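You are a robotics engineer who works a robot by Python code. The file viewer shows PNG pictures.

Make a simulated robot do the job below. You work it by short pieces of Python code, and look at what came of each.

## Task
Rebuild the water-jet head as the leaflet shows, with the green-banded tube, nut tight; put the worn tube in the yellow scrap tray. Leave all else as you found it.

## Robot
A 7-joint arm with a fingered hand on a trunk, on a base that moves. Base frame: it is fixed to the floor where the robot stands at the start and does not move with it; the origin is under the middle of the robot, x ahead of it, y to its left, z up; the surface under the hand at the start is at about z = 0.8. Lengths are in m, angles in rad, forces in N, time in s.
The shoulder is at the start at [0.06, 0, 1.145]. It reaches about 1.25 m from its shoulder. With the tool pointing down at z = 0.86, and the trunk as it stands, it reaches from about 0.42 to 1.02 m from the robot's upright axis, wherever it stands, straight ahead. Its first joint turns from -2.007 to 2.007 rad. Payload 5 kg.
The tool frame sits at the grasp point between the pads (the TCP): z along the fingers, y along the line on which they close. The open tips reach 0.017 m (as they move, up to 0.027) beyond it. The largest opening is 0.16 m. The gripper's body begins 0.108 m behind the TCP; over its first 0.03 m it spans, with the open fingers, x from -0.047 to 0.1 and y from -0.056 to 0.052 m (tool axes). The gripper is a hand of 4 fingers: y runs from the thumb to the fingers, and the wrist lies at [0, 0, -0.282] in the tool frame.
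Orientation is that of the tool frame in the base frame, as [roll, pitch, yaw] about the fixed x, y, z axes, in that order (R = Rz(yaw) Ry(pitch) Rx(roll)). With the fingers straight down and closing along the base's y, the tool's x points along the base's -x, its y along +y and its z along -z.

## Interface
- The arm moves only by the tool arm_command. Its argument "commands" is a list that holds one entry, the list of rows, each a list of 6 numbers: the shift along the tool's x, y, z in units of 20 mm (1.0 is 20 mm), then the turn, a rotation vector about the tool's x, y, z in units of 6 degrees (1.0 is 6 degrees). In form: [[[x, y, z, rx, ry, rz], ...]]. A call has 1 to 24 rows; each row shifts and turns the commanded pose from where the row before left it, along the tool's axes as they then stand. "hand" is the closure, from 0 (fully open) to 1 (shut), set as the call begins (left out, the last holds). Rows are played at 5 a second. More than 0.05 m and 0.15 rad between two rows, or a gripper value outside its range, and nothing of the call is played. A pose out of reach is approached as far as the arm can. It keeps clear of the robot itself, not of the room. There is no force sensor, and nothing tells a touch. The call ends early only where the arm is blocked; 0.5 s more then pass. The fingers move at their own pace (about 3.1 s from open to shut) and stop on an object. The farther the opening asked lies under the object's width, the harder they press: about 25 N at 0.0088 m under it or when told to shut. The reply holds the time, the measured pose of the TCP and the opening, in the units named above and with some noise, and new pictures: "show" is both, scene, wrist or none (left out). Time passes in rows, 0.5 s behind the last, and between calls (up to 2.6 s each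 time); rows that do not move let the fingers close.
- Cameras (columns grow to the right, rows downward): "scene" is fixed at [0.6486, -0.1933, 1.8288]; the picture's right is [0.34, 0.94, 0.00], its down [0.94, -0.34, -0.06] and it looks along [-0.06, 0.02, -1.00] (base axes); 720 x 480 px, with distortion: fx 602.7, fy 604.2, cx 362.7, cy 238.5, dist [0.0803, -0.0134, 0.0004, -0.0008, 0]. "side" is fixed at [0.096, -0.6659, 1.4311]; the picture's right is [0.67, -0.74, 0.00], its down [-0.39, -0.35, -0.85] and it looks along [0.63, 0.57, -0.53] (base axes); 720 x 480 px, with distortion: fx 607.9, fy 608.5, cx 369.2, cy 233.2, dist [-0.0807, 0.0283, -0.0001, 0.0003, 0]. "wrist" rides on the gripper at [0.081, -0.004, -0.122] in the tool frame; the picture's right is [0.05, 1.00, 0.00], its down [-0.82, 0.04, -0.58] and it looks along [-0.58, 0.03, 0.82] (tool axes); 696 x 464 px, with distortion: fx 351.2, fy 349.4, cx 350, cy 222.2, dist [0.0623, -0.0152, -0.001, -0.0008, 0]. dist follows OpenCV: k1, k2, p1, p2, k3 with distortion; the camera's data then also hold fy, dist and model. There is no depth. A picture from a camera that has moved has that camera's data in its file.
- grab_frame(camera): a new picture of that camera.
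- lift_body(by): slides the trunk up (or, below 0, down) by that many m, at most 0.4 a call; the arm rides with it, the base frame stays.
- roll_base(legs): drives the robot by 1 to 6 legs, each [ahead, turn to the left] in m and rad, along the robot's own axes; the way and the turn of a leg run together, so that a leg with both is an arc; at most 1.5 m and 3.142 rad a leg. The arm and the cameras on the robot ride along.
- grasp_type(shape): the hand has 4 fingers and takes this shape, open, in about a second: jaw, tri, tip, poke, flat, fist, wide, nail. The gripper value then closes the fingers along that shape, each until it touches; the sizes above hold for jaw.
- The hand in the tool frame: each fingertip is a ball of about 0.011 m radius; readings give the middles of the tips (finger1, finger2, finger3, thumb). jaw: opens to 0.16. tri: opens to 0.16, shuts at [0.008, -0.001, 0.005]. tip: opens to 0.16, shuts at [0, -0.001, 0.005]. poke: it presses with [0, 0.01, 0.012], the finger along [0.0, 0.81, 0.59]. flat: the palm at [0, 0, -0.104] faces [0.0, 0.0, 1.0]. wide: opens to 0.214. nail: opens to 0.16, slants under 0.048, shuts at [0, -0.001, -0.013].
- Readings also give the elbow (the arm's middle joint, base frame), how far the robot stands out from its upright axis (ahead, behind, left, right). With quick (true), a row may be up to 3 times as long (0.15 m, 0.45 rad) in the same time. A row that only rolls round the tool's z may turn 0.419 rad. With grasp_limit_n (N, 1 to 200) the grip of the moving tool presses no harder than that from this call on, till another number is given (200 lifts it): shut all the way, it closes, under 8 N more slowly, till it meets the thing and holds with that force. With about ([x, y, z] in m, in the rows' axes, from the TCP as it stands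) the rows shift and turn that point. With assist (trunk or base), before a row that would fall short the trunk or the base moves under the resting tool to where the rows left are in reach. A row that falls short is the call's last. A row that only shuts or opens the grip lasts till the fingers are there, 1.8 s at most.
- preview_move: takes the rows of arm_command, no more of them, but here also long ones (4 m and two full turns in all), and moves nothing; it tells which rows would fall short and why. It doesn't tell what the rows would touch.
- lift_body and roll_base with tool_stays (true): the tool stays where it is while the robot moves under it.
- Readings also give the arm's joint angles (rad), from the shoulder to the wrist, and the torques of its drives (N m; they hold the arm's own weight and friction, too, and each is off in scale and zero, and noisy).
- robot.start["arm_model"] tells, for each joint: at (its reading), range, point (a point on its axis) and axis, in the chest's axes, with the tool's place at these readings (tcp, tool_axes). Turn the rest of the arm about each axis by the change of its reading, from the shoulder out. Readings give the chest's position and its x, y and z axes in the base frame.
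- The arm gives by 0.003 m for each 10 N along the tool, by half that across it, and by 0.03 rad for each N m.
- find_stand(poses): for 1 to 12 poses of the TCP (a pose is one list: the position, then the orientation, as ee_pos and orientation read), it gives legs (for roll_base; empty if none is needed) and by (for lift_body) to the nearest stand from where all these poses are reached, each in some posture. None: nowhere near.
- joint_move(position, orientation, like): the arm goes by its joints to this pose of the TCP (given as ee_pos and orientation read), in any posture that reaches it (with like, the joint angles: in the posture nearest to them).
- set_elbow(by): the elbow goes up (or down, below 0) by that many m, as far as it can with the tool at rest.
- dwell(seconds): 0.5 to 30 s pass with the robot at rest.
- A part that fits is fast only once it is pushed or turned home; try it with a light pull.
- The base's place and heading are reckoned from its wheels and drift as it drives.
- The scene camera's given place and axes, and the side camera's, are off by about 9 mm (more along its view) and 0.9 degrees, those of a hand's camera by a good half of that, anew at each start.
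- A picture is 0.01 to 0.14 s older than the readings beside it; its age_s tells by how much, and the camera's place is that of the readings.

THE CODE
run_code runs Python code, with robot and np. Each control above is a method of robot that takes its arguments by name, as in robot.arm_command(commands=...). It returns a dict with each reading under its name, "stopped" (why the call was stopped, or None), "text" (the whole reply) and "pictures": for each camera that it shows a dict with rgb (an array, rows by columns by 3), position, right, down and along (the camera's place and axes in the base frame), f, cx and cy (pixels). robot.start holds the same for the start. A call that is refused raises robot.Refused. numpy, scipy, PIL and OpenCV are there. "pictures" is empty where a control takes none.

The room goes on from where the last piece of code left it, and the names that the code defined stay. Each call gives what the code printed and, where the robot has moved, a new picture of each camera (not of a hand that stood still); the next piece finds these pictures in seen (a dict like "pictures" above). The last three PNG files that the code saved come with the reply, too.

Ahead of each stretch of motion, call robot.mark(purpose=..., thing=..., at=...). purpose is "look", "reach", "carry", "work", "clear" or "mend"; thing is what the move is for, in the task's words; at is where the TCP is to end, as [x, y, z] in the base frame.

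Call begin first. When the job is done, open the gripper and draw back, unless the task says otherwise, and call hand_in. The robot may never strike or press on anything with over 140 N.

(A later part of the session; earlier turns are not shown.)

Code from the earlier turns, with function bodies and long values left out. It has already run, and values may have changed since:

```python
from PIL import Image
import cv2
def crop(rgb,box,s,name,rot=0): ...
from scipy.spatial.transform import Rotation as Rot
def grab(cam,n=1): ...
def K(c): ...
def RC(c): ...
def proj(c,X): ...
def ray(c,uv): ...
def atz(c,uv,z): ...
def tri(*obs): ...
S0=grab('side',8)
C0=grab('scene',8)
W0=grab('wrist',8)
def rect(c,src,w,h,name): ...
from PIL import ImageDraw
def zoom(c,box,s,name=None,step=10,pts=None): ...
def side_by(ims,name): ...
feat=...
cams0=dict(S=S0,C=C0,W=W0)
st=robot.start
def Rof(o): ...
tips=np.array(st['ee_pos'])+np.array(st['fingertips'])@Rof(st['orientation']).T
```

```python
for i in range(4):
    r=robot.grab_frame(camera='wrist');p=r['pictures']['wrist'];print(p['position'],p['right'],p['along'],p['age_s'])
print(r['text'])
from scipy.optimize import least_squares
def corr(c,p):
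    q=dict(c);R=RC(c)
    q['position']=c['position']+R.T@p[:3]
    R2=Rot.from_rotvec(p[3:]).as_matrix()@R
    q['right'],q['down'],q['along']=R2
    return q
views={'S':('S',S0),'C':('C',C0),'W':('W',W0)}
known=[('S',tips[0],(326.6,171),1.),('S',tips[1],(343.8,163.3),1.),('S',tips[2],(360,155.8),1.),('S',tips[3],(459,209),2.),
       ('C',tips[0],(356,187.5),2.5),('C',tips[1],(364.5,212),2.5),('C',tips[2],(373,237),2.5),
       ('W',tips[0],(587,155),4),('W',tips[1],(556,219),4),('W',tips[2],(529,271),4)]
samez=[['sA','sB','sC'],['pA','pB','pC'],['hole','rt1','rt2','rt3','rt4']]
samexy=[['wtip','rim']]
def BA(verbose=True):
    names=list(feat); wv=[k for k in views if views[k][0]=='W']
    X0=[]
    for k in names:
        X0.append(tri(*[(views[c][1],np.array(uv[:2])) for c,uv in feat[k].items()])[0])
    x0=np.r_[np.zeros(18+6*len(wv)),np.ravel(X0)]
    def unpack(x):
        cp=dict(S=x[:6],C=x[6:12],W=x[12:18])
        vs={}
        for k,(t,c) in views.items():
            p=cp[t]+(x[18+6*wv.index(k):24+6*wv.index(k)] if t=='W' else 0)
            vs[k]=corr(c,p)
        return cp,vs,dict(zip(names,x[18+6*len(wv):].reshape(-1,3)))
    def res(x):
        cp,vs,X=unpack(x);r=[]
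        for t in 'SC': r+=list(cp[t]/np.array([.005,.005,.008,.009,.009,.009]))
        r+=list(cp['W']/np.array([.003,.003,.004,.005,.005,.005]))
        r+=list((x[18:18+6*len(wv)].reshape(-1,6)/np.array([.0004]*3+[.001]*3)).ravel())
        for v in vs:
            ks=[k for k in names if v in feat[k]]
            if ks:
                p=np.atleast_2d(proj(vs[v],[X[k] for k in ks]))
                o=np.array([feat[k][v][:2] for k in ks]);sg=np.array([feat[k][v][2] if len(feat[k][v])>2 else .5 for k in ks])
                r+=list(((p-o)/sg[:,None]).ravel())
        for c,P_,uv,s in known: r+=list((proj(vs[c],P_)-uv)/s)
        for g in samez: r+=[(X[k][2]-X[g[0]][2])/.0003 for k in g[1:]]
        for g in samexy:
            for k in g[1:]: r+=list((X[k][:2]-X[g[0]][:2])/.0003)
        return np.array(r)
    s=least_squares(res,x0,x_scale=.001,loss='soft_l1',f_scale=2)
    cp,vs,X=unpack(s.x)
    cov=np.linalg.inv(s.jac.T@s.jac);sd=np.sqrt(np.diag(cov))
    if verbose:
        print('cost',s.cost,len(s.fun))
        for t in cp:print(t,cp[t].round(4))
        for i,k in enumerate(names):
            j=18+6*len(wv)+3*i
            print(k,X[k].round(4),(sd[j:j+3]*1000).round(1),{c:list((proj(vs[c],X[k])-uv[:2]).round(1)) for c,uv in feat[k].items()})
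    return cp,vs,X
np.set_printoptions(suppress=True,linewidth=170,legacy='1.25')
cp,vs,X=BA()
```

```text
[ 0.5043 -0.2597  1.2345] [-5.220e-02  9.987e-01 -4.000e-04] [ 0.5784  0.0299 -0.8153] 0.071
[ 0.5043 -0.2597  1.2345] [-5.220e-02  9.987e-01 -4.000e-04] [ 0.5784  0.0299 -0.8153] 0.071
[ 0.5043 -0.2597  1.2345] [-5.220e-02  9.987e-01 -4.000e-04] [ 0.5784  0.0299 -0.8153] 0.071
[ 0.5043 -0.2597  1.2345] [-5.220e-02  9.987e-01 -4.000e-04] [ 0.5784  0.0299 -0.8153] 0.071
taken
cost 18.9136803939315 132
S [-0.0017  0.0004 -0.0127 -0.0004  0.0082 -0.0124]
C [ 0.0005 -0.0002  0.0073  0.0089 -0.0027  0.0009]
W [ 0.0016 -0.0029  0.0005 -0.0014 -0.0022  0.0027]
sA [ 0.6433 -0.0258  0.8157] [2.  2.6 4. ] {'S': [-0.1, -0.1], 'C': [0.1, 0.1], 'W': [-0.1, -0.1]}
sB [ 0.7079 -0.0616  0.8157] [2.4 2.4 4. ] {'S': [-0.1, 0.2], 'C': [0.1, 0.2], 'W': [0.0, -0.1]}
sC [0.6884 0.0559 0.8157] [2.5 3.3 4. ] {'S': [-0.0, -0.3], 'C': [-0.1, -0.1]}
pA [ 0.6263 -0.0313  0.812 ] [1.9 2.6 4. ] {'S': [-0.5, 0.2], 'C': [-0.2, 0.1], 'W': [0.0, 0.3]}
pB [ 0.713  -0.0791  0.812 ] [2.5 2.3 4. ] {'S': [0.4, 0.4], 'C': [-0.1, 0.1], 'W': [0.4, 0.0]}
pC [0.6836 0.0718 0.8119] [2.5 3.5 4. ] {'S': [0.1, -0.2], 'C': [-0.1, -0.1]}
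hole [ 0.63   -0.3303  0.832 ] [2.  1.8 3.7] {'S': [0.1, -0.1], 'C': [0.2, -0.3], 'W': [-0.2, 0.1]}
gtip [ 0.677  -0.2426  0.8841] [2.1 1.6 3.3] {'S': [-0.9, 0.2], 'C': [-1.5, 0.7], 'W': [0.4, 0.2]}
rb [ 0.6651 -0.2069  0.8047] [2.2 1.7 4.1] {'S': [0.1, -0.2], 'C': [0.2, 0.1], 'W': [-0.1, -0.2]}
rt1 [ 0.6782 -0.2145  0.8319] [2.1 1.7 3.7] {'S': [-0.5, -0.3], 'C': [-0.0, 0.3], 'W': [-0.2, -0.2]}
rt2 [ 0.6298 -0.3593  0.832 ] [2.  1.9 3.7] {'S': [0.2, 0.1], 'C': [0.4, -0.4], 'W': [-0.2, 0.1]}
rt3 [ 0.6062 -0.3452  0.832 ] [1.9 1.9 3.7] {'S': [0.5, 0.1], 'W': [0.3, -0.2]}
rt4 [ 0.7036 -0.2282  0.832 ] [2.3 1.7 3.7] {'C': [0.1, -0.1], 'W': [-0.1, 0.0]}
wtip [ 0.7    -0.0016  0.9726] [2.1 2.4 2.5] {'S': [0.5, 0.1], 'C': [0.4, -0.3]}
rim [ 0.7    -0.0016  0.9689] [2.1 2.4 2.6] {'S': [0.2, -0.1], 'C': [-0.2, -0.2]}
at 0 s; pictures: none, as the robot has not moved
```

```python
def circ(ax,z,r,n=48):
    a=np.linspace(0,2*np.pi,n,endpoint=False);return np.c_[ax[0]+r*np.cos(a),ax[1]+r*np.sin(a),np.full(n,z)]
ax=X['rim'][:2]
prof=[(0.9689,.0255),(0.957,.0255),(0.942,.018),(0.909,.018),(0.893,.021),(0.855,.021)]
pts=np.vstack([circ(ax,z,r) for z,r in prof])
side_by([zoom(S0,(295,170,360,265),10),zoom(S0,(295,170,360,265),10,pts=proj(vs['S'],pts))],'a.png')
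zoom(C0,(460,230,530,290),12,'b.png',pts=proj(vs['C'],np.vstack([circ(ax,.9689,.0255),circ(ax,.955,.0113),circ(ax,.955,.0047)])))
for nm,uv in dict(plateA_bot=(311.5,295),).items():
    d=ray(vs['S'],uv);p=vs['S']['position'];t=np.dot(X['pA'][:2]-p[:2],d[:2])/np.dot(d[:2],d[:2]);print(nm,p+t*d)
for uv in [(155,219),(143,290),(240,305),(247,285),(403.8,376),(153,335.5),(300,113),(720,181)]: print(uv,atz(vs['C'],uv,.82 if uv[0]<250 and uv[1]<310 else .802).round(3))
```

```text
plateA_bot [ 0.62672172 -0.03160153  0.80260775]
(155, 219) [ 0.455 -0.484  0.82 ]
(143, 290) [ 0.558 -0.539  0.82 ]
(240, 305) [ 0.635 -0.399  0.82 ]
(247, 285) [ 0.608 -0.378  0.82 ]
(403.8, 376) [ 0.837 -0.184  0.802]
(153, 335.5) [ 0.634 -0.553  0.802]
(300, 113) [ 0.362 -0.201  0.802]
(720, 181) [0.708 0.42  0.802]
at 0 s; pictures: a.png, b.png
```

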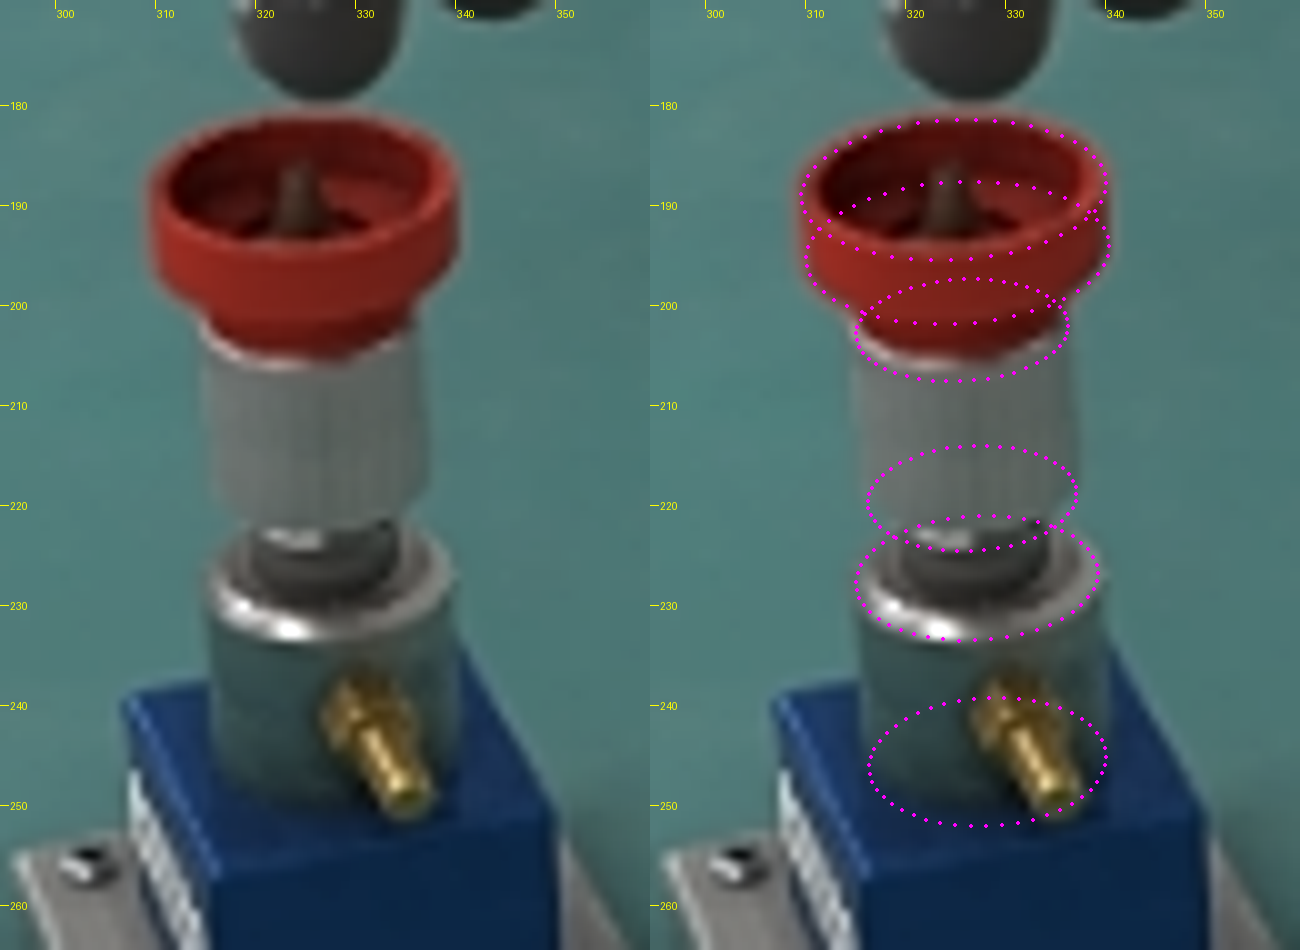

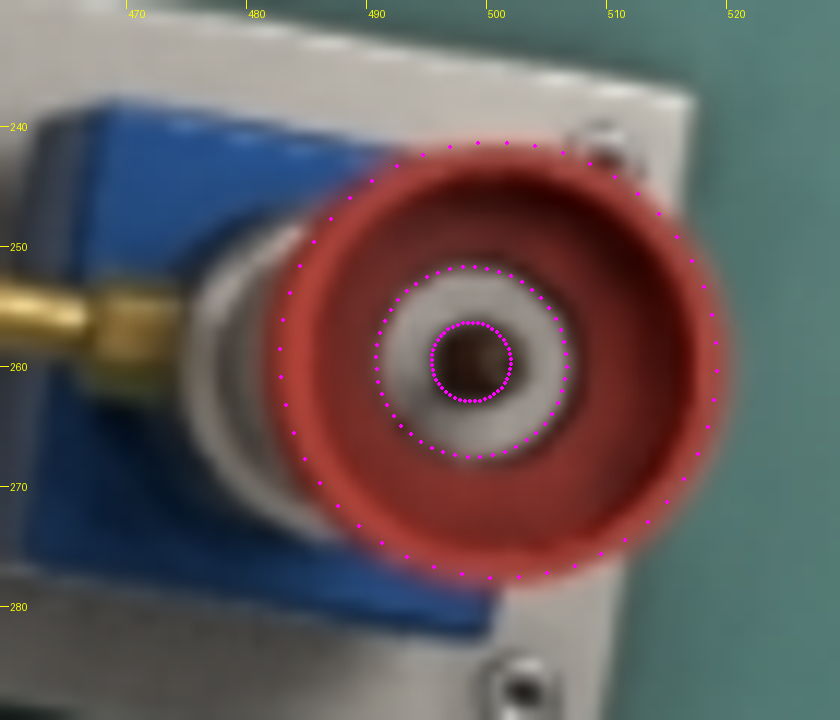

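```python
R0=np.diag([-1.,1,-1])
def Ry(deg): return Rot.from_euler('z',deg,degrees=True).as_matrix()@R0   # yaw: ccw from above, 0 = start
cmd=dict(p=np.array([0.585,-0.2555,1.1128]),yaw=0.)
MOUNT_R=R0.T@RC(W0).T            # camera axes in tool (first guess)
MOUNT_P=R0.T@(W0['position']-cmd['p'])
LOG=[]
def toolpose(w):
    Rt=RC(w).T@MOUNT_R.T; return w['position']-Rt@MOUNT_P,Rt
def mkrows(P,Y):
    rows=[];p=cmd['p'];y=cmd['yaw']
    for q,yy in zip(P,Y):
        d=Ry(y).T@(np.array(q)-p)
        rows.append([*(d/.02),0,0,-(yy-y)/6]);p=np.array(q);y=yy
    return [[float(v) for v in r] for r in rows]
def path(wps,yaw=None,v=.03,w=8.2,n=None,blend=.03,yawspan=(0,1)):
    pts=[cmd['p']]+[np.array(p,float) for p in wps]
    dense=[pts[0]]
    for i in range(1,len(pts)-1):
        a,b,c=pts[i-1],pts[i],pts[i+1]
        ra=min(blend,np.linalg.norm(b-a)*.5);rc=min(blend,np.linalg.norm(c-b)*.5)
        A=b+(a-b)/np.linalg.norm(a-b)*ra;Cc=b+(c-b)/np.linalg.norm(c-b)*rc
        for t in np.linspace(0,1,12):dense.append((1-t)**2*A+2*t*(1-t)*b+t*t*Cc)
    dense.append(pts[-1]);dense=np.array(dense)
    s=np.r_[0,np.cumsum(np.linalg.norm(np.diff(dense,axis=0),axis=1))];L=s[-1]
    y0=cmd['yaw'];y1=y0 if yaw is None else yaw
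    N=n or 1
    while True:
        wt=np.minimum(np.minimum(np.arange(1,N+1),np.arange(N,0,-1))/3.,1.);u=np.cumsum(wt)/wt.sum()
        P=np.array([np.interp(u*L,s,dense[:,k]) for k in range(3)]).T if L>1e-9 else np.tile(pts[0],(N,1))
        Y=y0+(y1-y0)*np.clip((u-yawspan[0])/(yawspan[1]-yawspan[0]),0,1)
        if n or (np.max(np.diff(np.r_[0,u]))*L<=v and np.max(np.abs(np.diff(np.r_[y0,Y])))<=w):break
        N+=1
    return P,Y
def report(r):
    w=grab('wrist');p,Rt=toolpose(w)
    rv=Rot.from_matrix(Rt@Ry(cmd['yaw']).T).as_rotvec()
    LOG.append(dict(cp=cmd['p'].copy(),cy=cmd['yaw'],r={k:v for k,v in r.items() if k not in('pictures',)},cam={k:v for k,v in w.items() if k!='rgb'}))
    print('t',r['t'],'stop',r['stopped'],'cmd',cmd['p'].round(4),round(cmd['yaw'],1),'ee',r['ee_pos'],'err mm',((p-cmd['p'])*1000).round(1),'rot err deg',np.degrees(rv).round(2),'gap',r['finger_gap'])
    print('   q',r['joint angles'],'tq',r['joint torques'],'tips',r['fingertips'])
def play(P,Y,hand=None,quiet=False,**kw):
    for i in range(0,len(P),24):
        rows=mkrows(P[i:i+24],Y[i:i+24])
        a=dict(commands=[rows],**kw)
        if hand is not None:a['hand']=float(hand)
        r=robot.arm_command(**a)
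        cmd['p']=np.array(P[i:i+24][-1]);cmd['yaw']=float(Y[i:i+24][-1])
        if r['stopped']: print('STOPPED',r['text']);break
    if not quiet: report(r)
    return r
def go(wps,yaw=None,hand=None,kw={},**k):
    P,Y=path(wps,yaw,**k);return play(P,Y,hand,**kw)
def grip(h,n=1,**kw): return play(np.tile(cmd['p'],(n,1)),np.full(n,cmd['yaw']),h,**kw)
def mark(purpose,thing,at): robot.mark(purpose=purpose,thing=thing,at=[round(float(v),4) for v in at])
def hg(gap): return 1-gap/.16
P,Y=path([[.69,-.03,1.09],[.70,-.0016,1.03]],yaw=-80,blend=.05)
print(len(P));pv=robot.preview_move(commands=[mkrows(P,Y)]);print(pv)
```

```text
13
{'stopped': None, 'text': 'every row is in reach\nfingertips at the last pose, as now bent (base frame): [[0.784, 0.044, 1.023], [0.789, 0.015, 1.023], [0.794, -0.015, 1.023], [0.61, -0.017, 1.026]]', 'every row is in reach': '', 'fingertips at the last pose, as now bent (base frame)': [[0.784, 0.044, 1.023], [0.789, 0.015, 1.023], [0.794, -0.015, 1.023], [0.61, -0.017, 1.026]], 'pictures': {}}
at 0 s; pictures: scene, wrist, side
```

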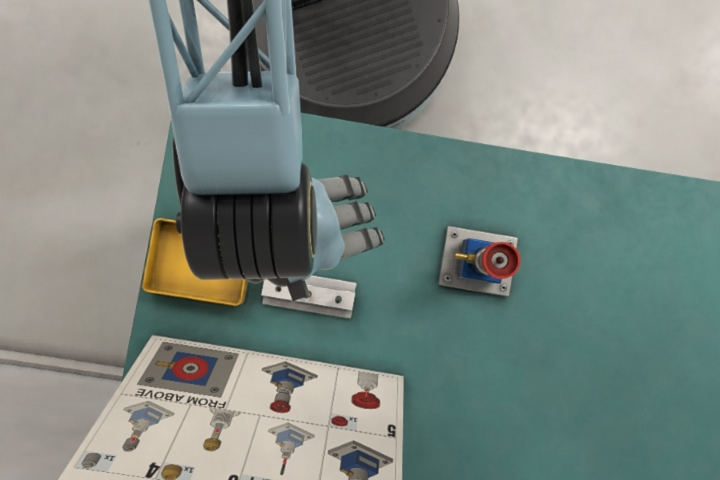

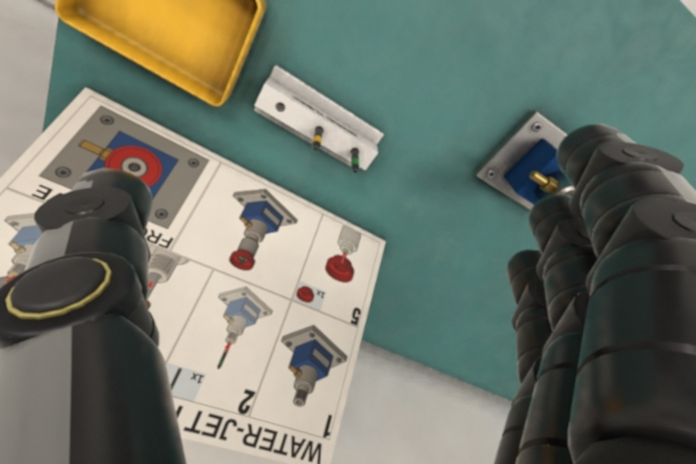

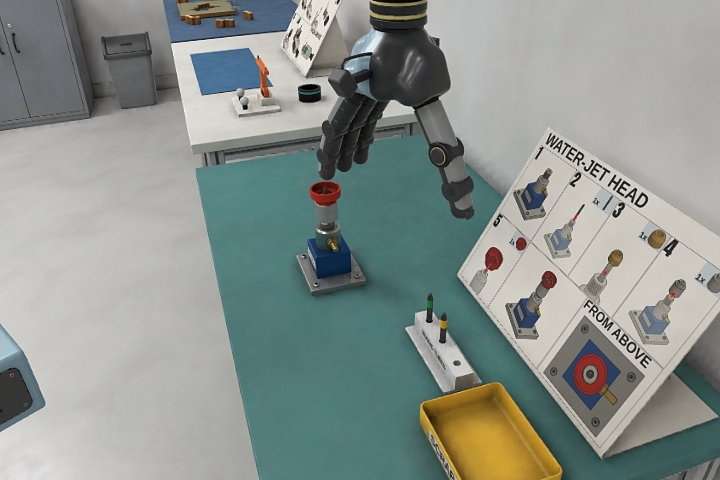

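```python
mark('reach','red guard',[.70,-.0016,.968])
r=go([[.692,-.02,1.075],[.70,-.0016,1.015]],yaw=-90,hand=hg(.08),blend=.05)
W1=grab('wrist',6);S1=grab('side',6);C1=grab('scene',4)
Wc=corr(W1,cp['W'])
zoom(W1,(200,0,520,300),4,'a.png',step=20,pts=proj(Wc,np.vstack([circ(ax,.9689,.026),[X[k] for k in ['sA','sB','sC','pA','pB','pC','wtip']]])))
```

```text
t 3.0 stop None cmd [ 0.7    -0.0016  1.015 ] -90.0 ee [0.7019, -0.0009, 1.0156] err mm [ 1.5  1.8 -0.3] rot err deg [-0.07  0.14 -0.24] gap 0.0796
   q [0.147, 0.483, 0.188, 1.815, -0.12, 0.855, 0.103] tq [3.59, -35.57, 3.42, -10.35, -0.07, -0.24, -0.29] tips [[0.03, 0.0503, 0.0064], [-0.0002, 0.0495, 0.0055], [-0.0298, 0.0494, 0.0064], [-0.0003, -0.0535, 0.0041]]
at 3 s; pictures: scene, wrist, side, a.png
```

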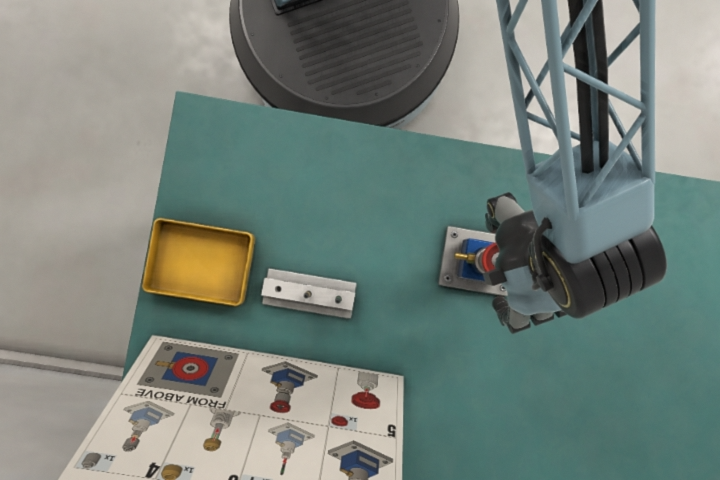

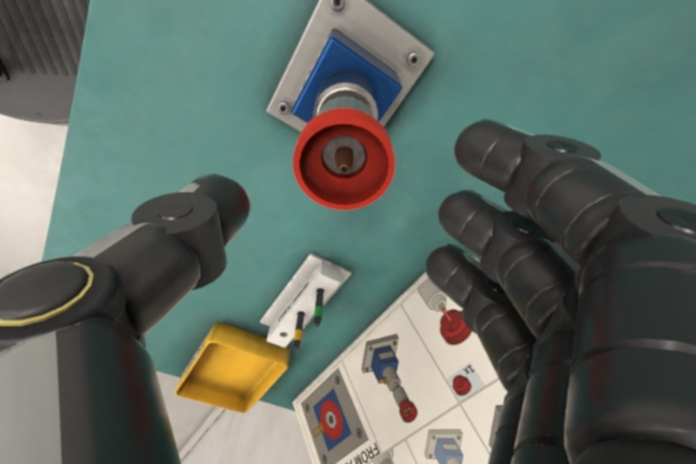

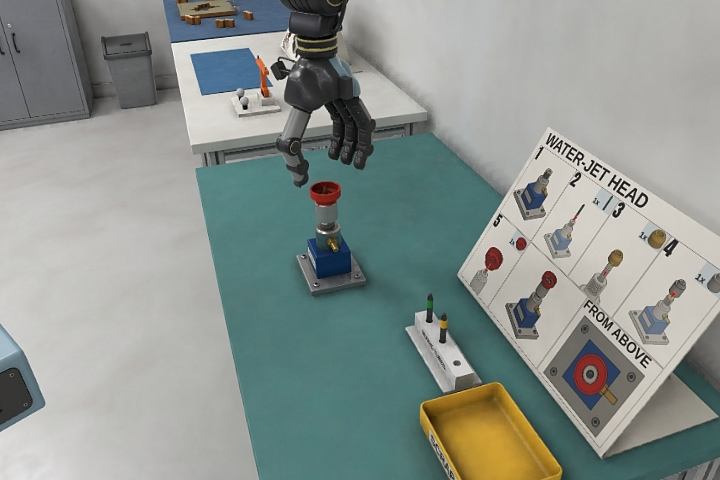

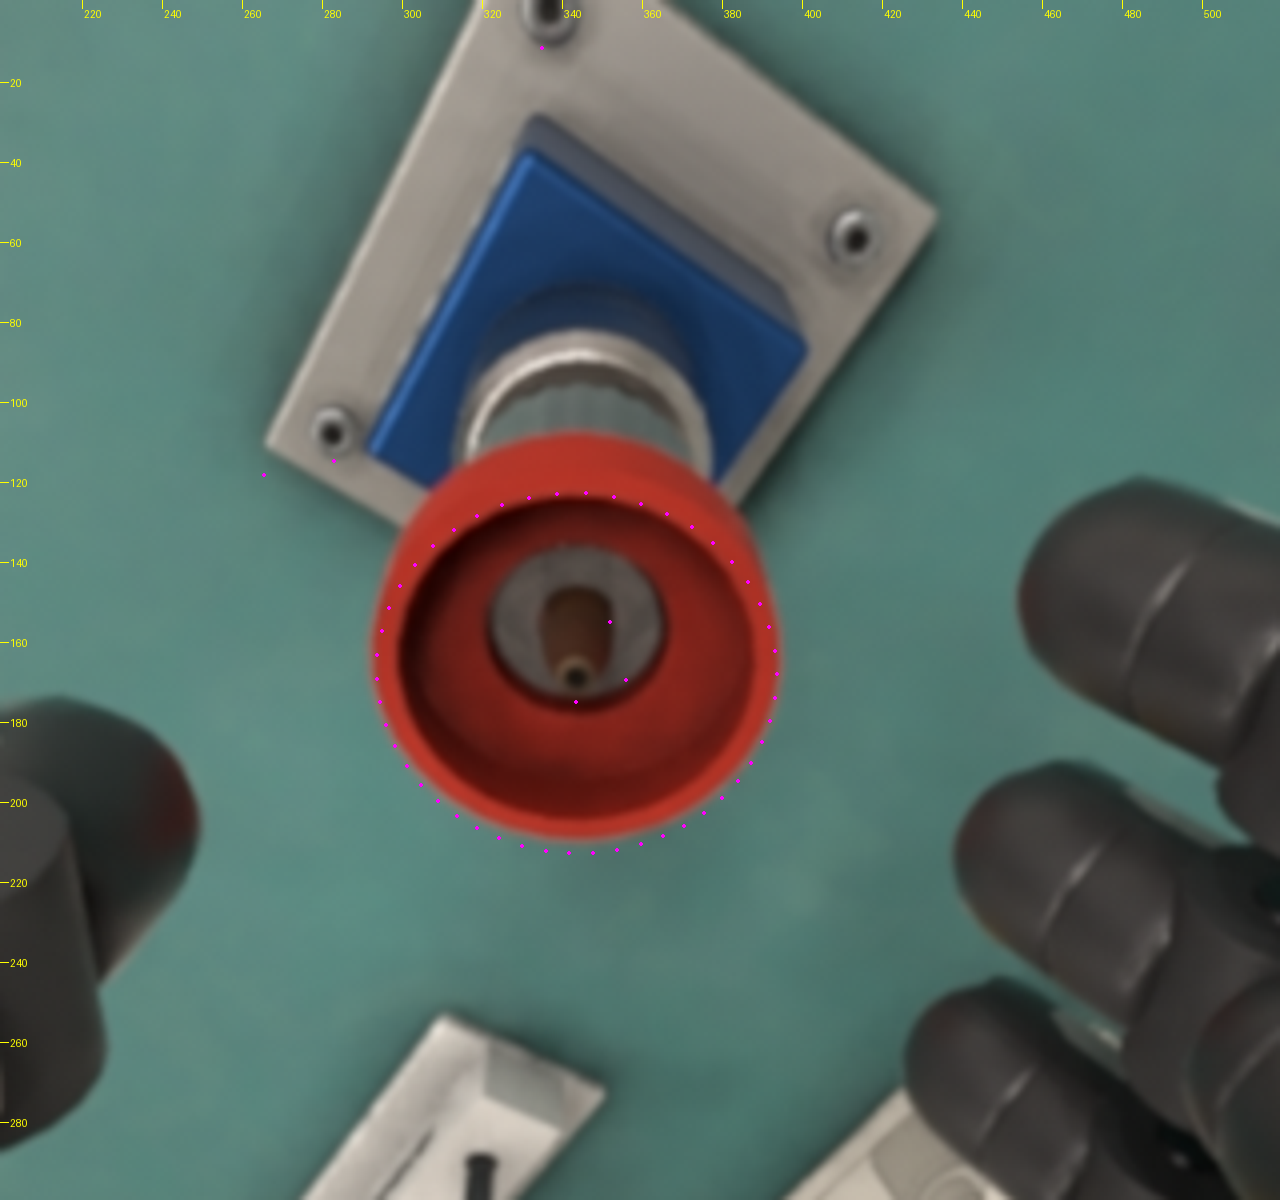

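```python
side_by([zoom(W1,(255,245,360,360),8),zoom(C1,(255,260,365,325),7)],'a.png')
def tipsw(r,w=None):
    p,Rt=(np.array(r['ee_pos']),Rof(r['orientation']))
    return p+np.array(r['fingertips'])@Rt.T
t1=tipsw(r)
zoom(S1,(270,120,385,200),10,'b.png',pts=proj(vs['S'],t1))
zoom(W1,(170,100,560,310),4,'c.png',step=20,pts=proj(Wc,t1))
```

```text
at 3 s; pictures: a.png, b.png, c.png
```

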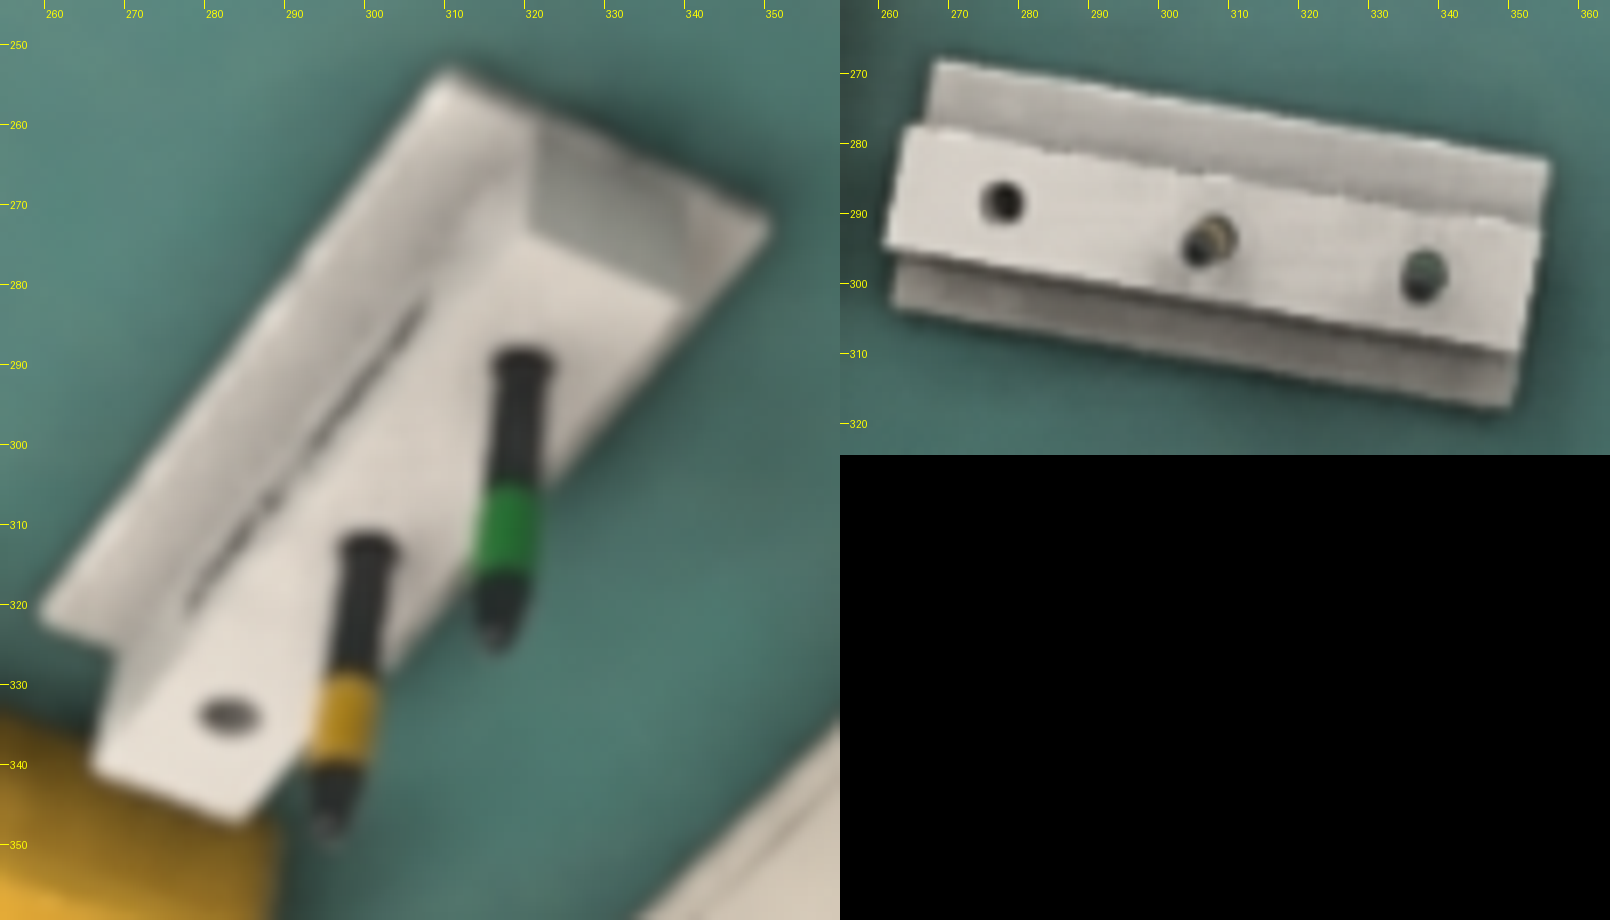

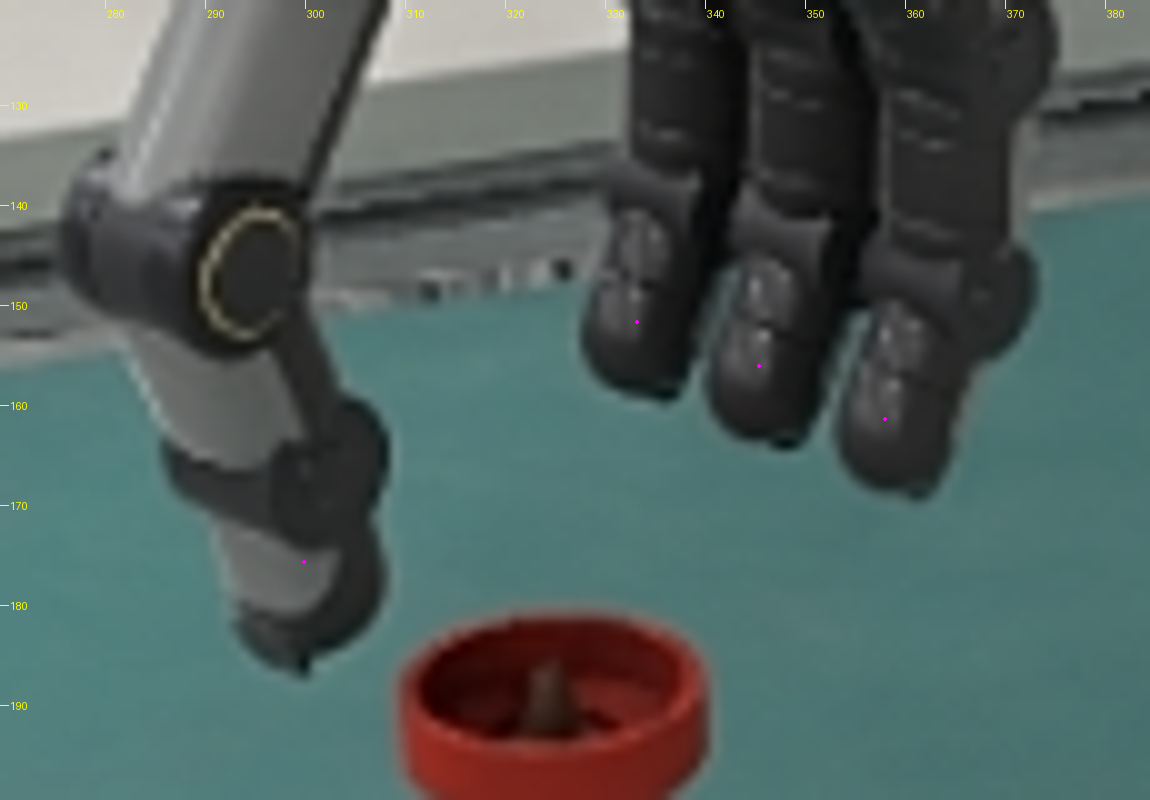

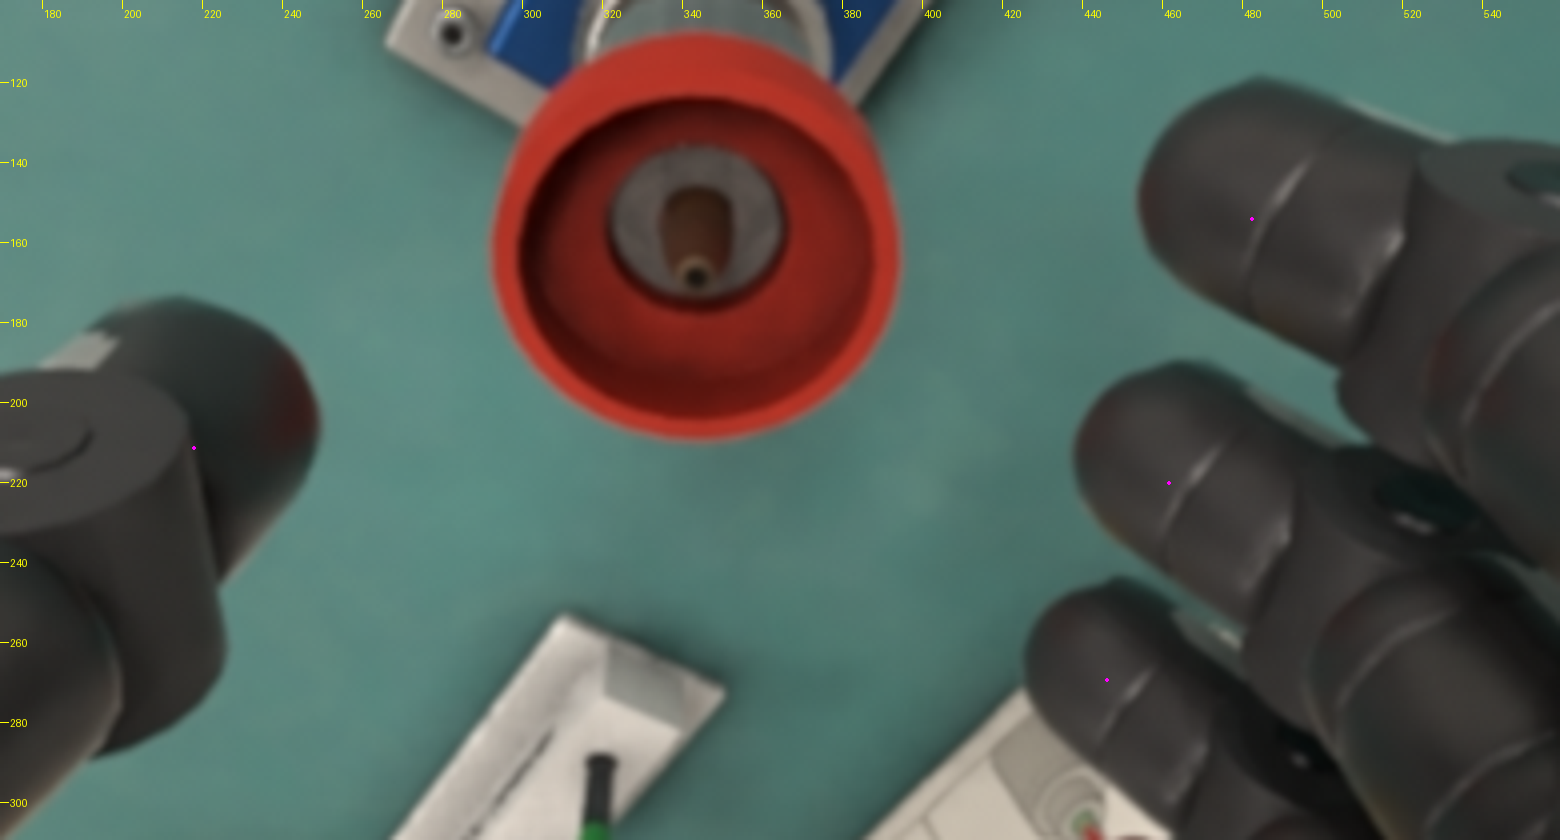

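```python
views['W1']=('W',W1)
feat['sD']=dict(C=(503.1,287.1));feat['pD']=dict(C=(508.7,295.7))
for k,uv in dict(sA=(282.4,107.9),sD=(413.3,59.1),sC=(336.7,1.3,1.),pA=(265.3,110),pD=(434.3,52.5),wtip=(343.4,168.7),hole=(283.1,334),gtip=(316.3,324.5),rb=(310,253),rt1=(320.5,273.5),rt4=(339.8,282.3),rt3=(265.8,340.7),rt2=(284.5,347.7)).items(): feat[k]['W1']=uv
feat['gtip']['C']=(337.6,300.5);feat['rt3']['C']=(263.8,277.4)
samez[0].append('sD');samez[1].append('pD')
known[:]=known[:7]
known+=[('S',t1[0],(333.8,152.7),1.),('S',t1[1],(346.5,157),1.),('S',t1[2],(359,162.2),1.),('S',t1[3],(300.3,177),1.5),
 ('W1',t1[0],(483,150.5),3),('W1',t1[1],(463.5,215),3),('W1',t1[2],(448,266.5),3),('W1',t1[3],(219,204),3)]
cp,vs,X=BA()
print([ (proj(vs[c],P_)-uv).round(1) for c,P_,uv,s in known])
```

```text
cost 26.9282364418101 182
S [ 0.0014  0.0026 -0.0129 -0.0037  0.0123 -0.0117]
C [-0.0043 -0.0036  0.0068  0.013  -0.0107  0.0037]
W [ 0.0005 -0.0014  0.0013 -0.0004 -0.0106  0.005 ]
sA [ 0.6445 -0.0226  0.8152] [0.8 0.8 1.4] {'S': [-0.1, -0.2], 'C': [0.0, -0.1], 'W': [-0.4, -0.0], 'W1': [-0.0, -0.1]}
sB [ 0.7095 -0.0581  0.8152] [0.8 0.8 1.4] {'S': [-0.2, 0.1], 'C': [0.1, 0.1], 'W': [-0.1, -0.0]}
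sC [0.69   0.0598 0.8151] [0.9 1.  1.4] {'S': [0.1, -0.4], 'C': [-0.0, 0.1], 'W1': [-0.4, 0.0]}
pA [ 0.6279 -0.0274  0.8105] [0.8 0.8 1.4] {'S': [-0.6, 0.2], 'C': [0.1, 0.0], 'W': [-0.0, 0.6], 'W1': [-0.2, 0.2]}
pB [ 0.7149 -0.0754  0.8106] [0.8 0.8 1.4] {'S': [0.3, 0.5], 'C': [0.0, 0.1], 'W': [0.3, 0.0]}
pC [0.6852 0.0761 0.8105] [1.  1.2 1.4] {'S': [0.1, 0.0], 'C': [0.0, -0.1]}
hole [ 0.6323 -0.3281  0.8305] [1.  1.  1.5] {'S': [-0.1, -0.2], 'C': [0.0, -0.1], 'W': [0.0, -0.2], 'W1': [0.2, 0.2]}
gtip [ 0.6807 -0.2405  0.8816] [0.8 0.8 1.3] {'S': [-0.2, 0.6], 'C': [-0.5, -0.5], 'W': [0.2, 0.7], 'W1': [0.1, 0.0]}
rb [ 0.667  -0.204   0.8033] [0.8 0.8 1.6] {'S': [-0.1, -0.1], 'C': [0.1, 0.1], 'W': [0.0, -0.4], 'W1': [0.3, 0.2]}
rt1 [ 0.6808 -0.2117  0.8304] [0.8 0.7 1.5] {'S': [-0.3, -0.3], 'C': [0.1, 0.7], 'W': [-0.2, 0.0], 'W1': [-0.5, 0.0]}
rt2 [ 0.6323 -0.3573  0.8305] [1.1 1.1 1.6] {'S': [0.3, -0.1], 'C': [0.1, -0.1], 'W': [-0.1, 0.0], 'W1': [-0.2, -0.3]}
rt3 [ 0.6082 -0.3433  0.8306] [1.1 1.1 1.6] {'S': [0.4, 0.1], 'W': [0.4, -0.7], 'W1': [0.4, 0.1], 'C': [0.1, 0.2]}
rt4 [ 0.7054 -0.2253  0.8305] [0.8 0.8 1.5] {'C': [0.1, -0.2], 'W': [0.0, -0.5], 'W1': [0.5, 0.2]}
wtip [0.7002 0.0004 0.9739] [0.6 0.6 1. ] {'S': [0.4, -0.2], 'C': [0.1, -0.3], 'W1': [0.1, -0.1]}
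rim [0.7002 0.0005 0.9697] [0.6 0.7 1.2] {'S': [0.2, -0.1], 'C': [-0.5, -0.3]}
sD [0.7551 0.0239 0.8152] [0.7 0.8 1.4] {'C': [-0.0, 0.1], 'W1': [-0.0, -0.0]}
pD [0.7724 0.0288 0.8105] [0.8 0.8 1.4] {'C': [0.1, 0.3], 'W1': [-0.1, -0.0]}
[array([0.2, 0.2]), array([-0.7,  0.6]), array([0. , 0.8]), array([ 1.7, -1.7]), array([-0.5,  1.4]), array([0.2, 0.4]), array([-0.8, -0.2]), array([ 0.2, -0.1]), array([-0.4, -0.1]), array([-0.3, -0. ]), array([ 0.2, -0.6]), array([ 0.1, -1. ]), array([-1.8,  1.1]), array([-2.2, -0.7]), array([-2.5,  2.3])]
at 3 s; pictures: none, as the robot has not moved
```

```python
AX=np.array([0.7002,0.0005]);OFF=np.array([.0015,.0012,0])
tg=np.r_[AX,.969]-OFF
r=go([tg],hand=hg(.068),v=.015)
r=grip(1.0)
w=grab('wrist',4);s=grab('side',6)
zoom(s,(280,140,380,240),9,'a.png')
```

```text
t 4.5 stop None cmd [ 0.6987 -0.0007  0.969 ] -90.0 ee [0.6995, -0.0007, 0.9692] err mm [ 1.2  1.6 -1.1] rot err deg [-0.14 -0.06 -0.01] gap 0.0673
   q [0.136, 0.536, 0.176, 1.848, -0.134, 0.77, 0.113] tq [2.55, -37.22, 3.43, -9.34, -0.09, -0.31, -0.04] tips [[0.0298, 0.0439, 0.0068], [0.0001, 0.0437, 0.0063], [-0.0303, 0.0441, 0.0056], [-0.0008, -0.046, 0.0037]]
t 6.0 stop None cmd [ 0.6987 -0.0007  0.969 ] -90.0 ee [0.699, -0.0, 0.9694] err mm [-0.1  1.3 -0. ] rot err deg [-0.04 -0.02 -0.15] gap 0.0436
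   q [0.136, 0.534, 0.176, 1.85, -0.134, 0.768, 0.113] tq [1.96, -36.44, 3.32, -9.87, -0.02, -0.06, -0.14] tips [[0.0303, 0.0252, 0.0061], [-0.0003, 0.0373, 0.0072], [-0.0298, 0.0265, 0.0055], [-0.0004, -0.0365, 0.0038]]
at 6 s; pictures: scene, wrist, side, a.png
```

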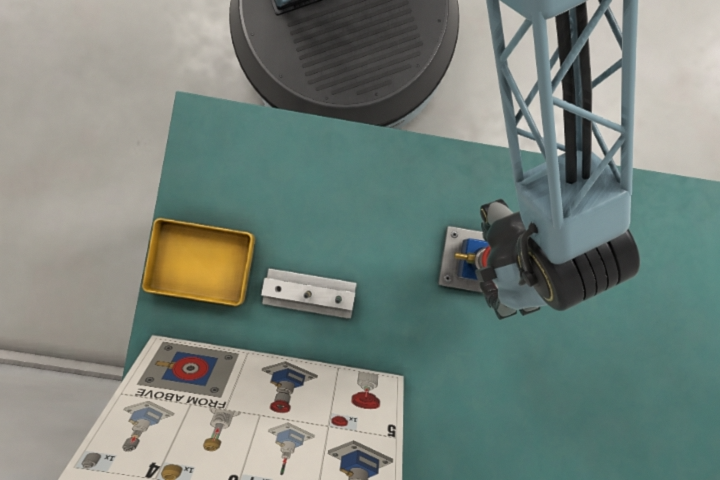

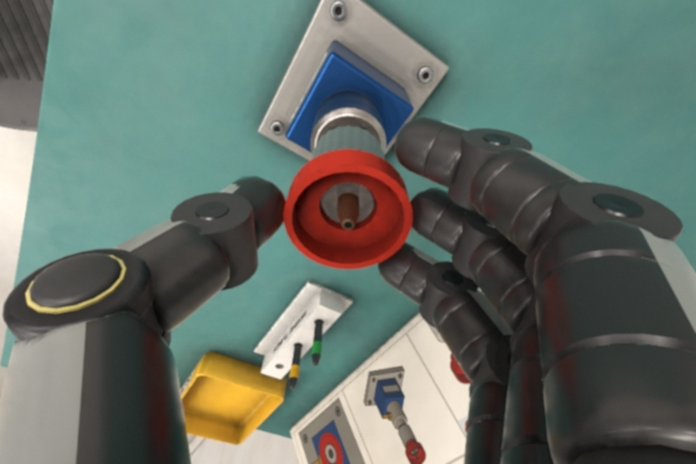

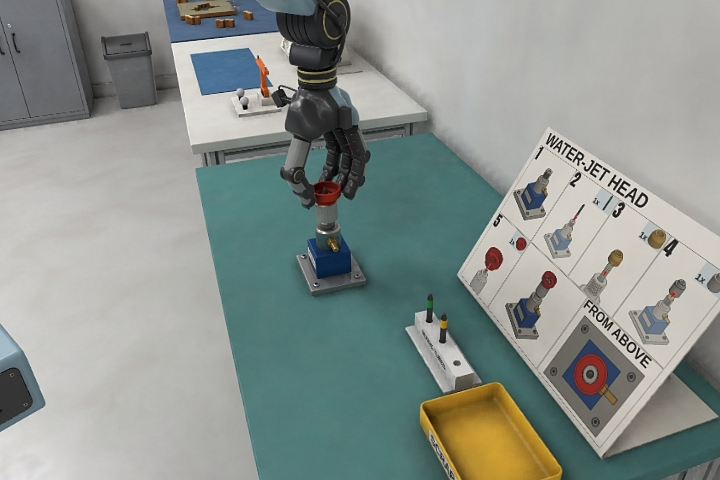

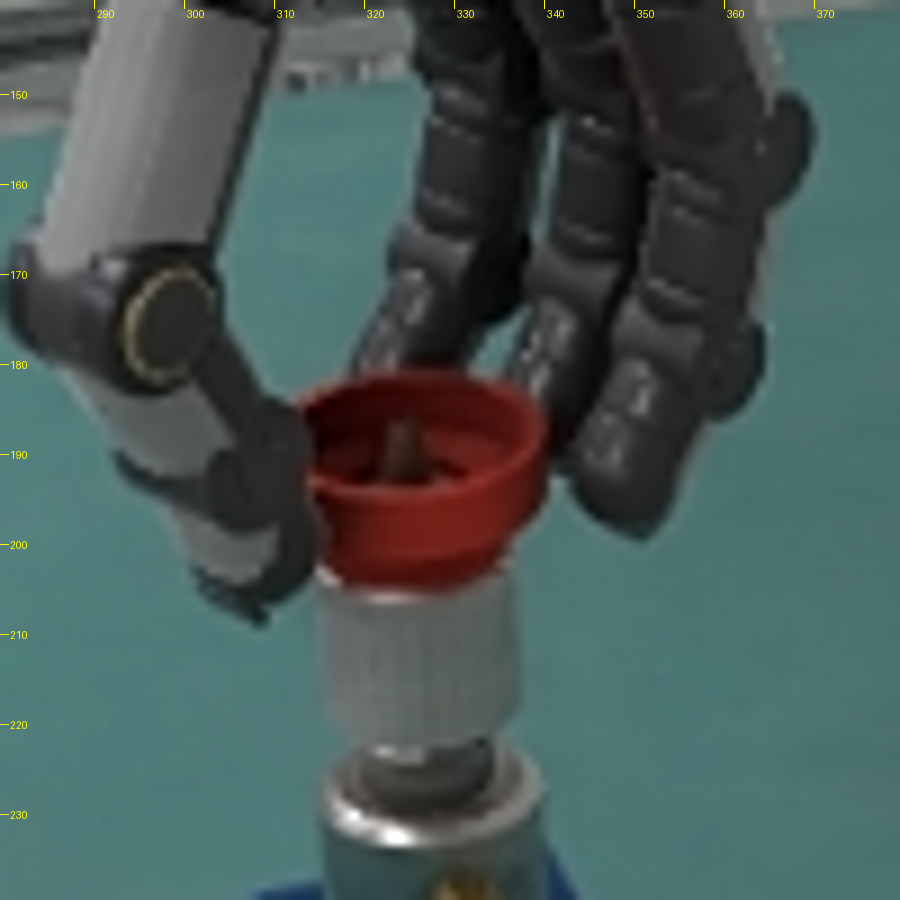

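```python
Wg=w;Sg=s;pg=cmd['p'].copy()
mark('work','red guard',pg+[0,0,.045])
zs=np.cumsum([.002,.003,.004,.004,.005,.006,.007,.008,.006])
r=play(pg+np.outer(zs,[0,0,1]),np.full(len(zs),cmd['yaw']))
w=grab('wrist',4);s=grab('side',6)
side_by([zoom(s,(285,140,370,240),8),zoom(w,(250,60,450,280),4,step=20)],'a.png')
```

```text
t 8.3 stop None cmd [ 0.6987 -0.0007  1.014 ] -90.0 ee [0.6981, 0.0006, 1.0139] err mm [-0.3  3.1  0.2] rot err deg [-0.02 -0.   -0.05] gap 0.0095
   q [0.143, 0.478, 0.185, 1.824, -0.117, 0.848, 0.099] tq [2.43, -34.75, 3.19, -10.62, -0.06, -0.21, -0.09] tips [[0.0297, 0.0084, 0.0069], [-0.0002, 0.0202, 0.0063], [-0.0294, 0.0055, 0.0062], [0.0, -0.0191, 0.0038]]
at 9 s; pictures: scene, wrist, side, a.png
```

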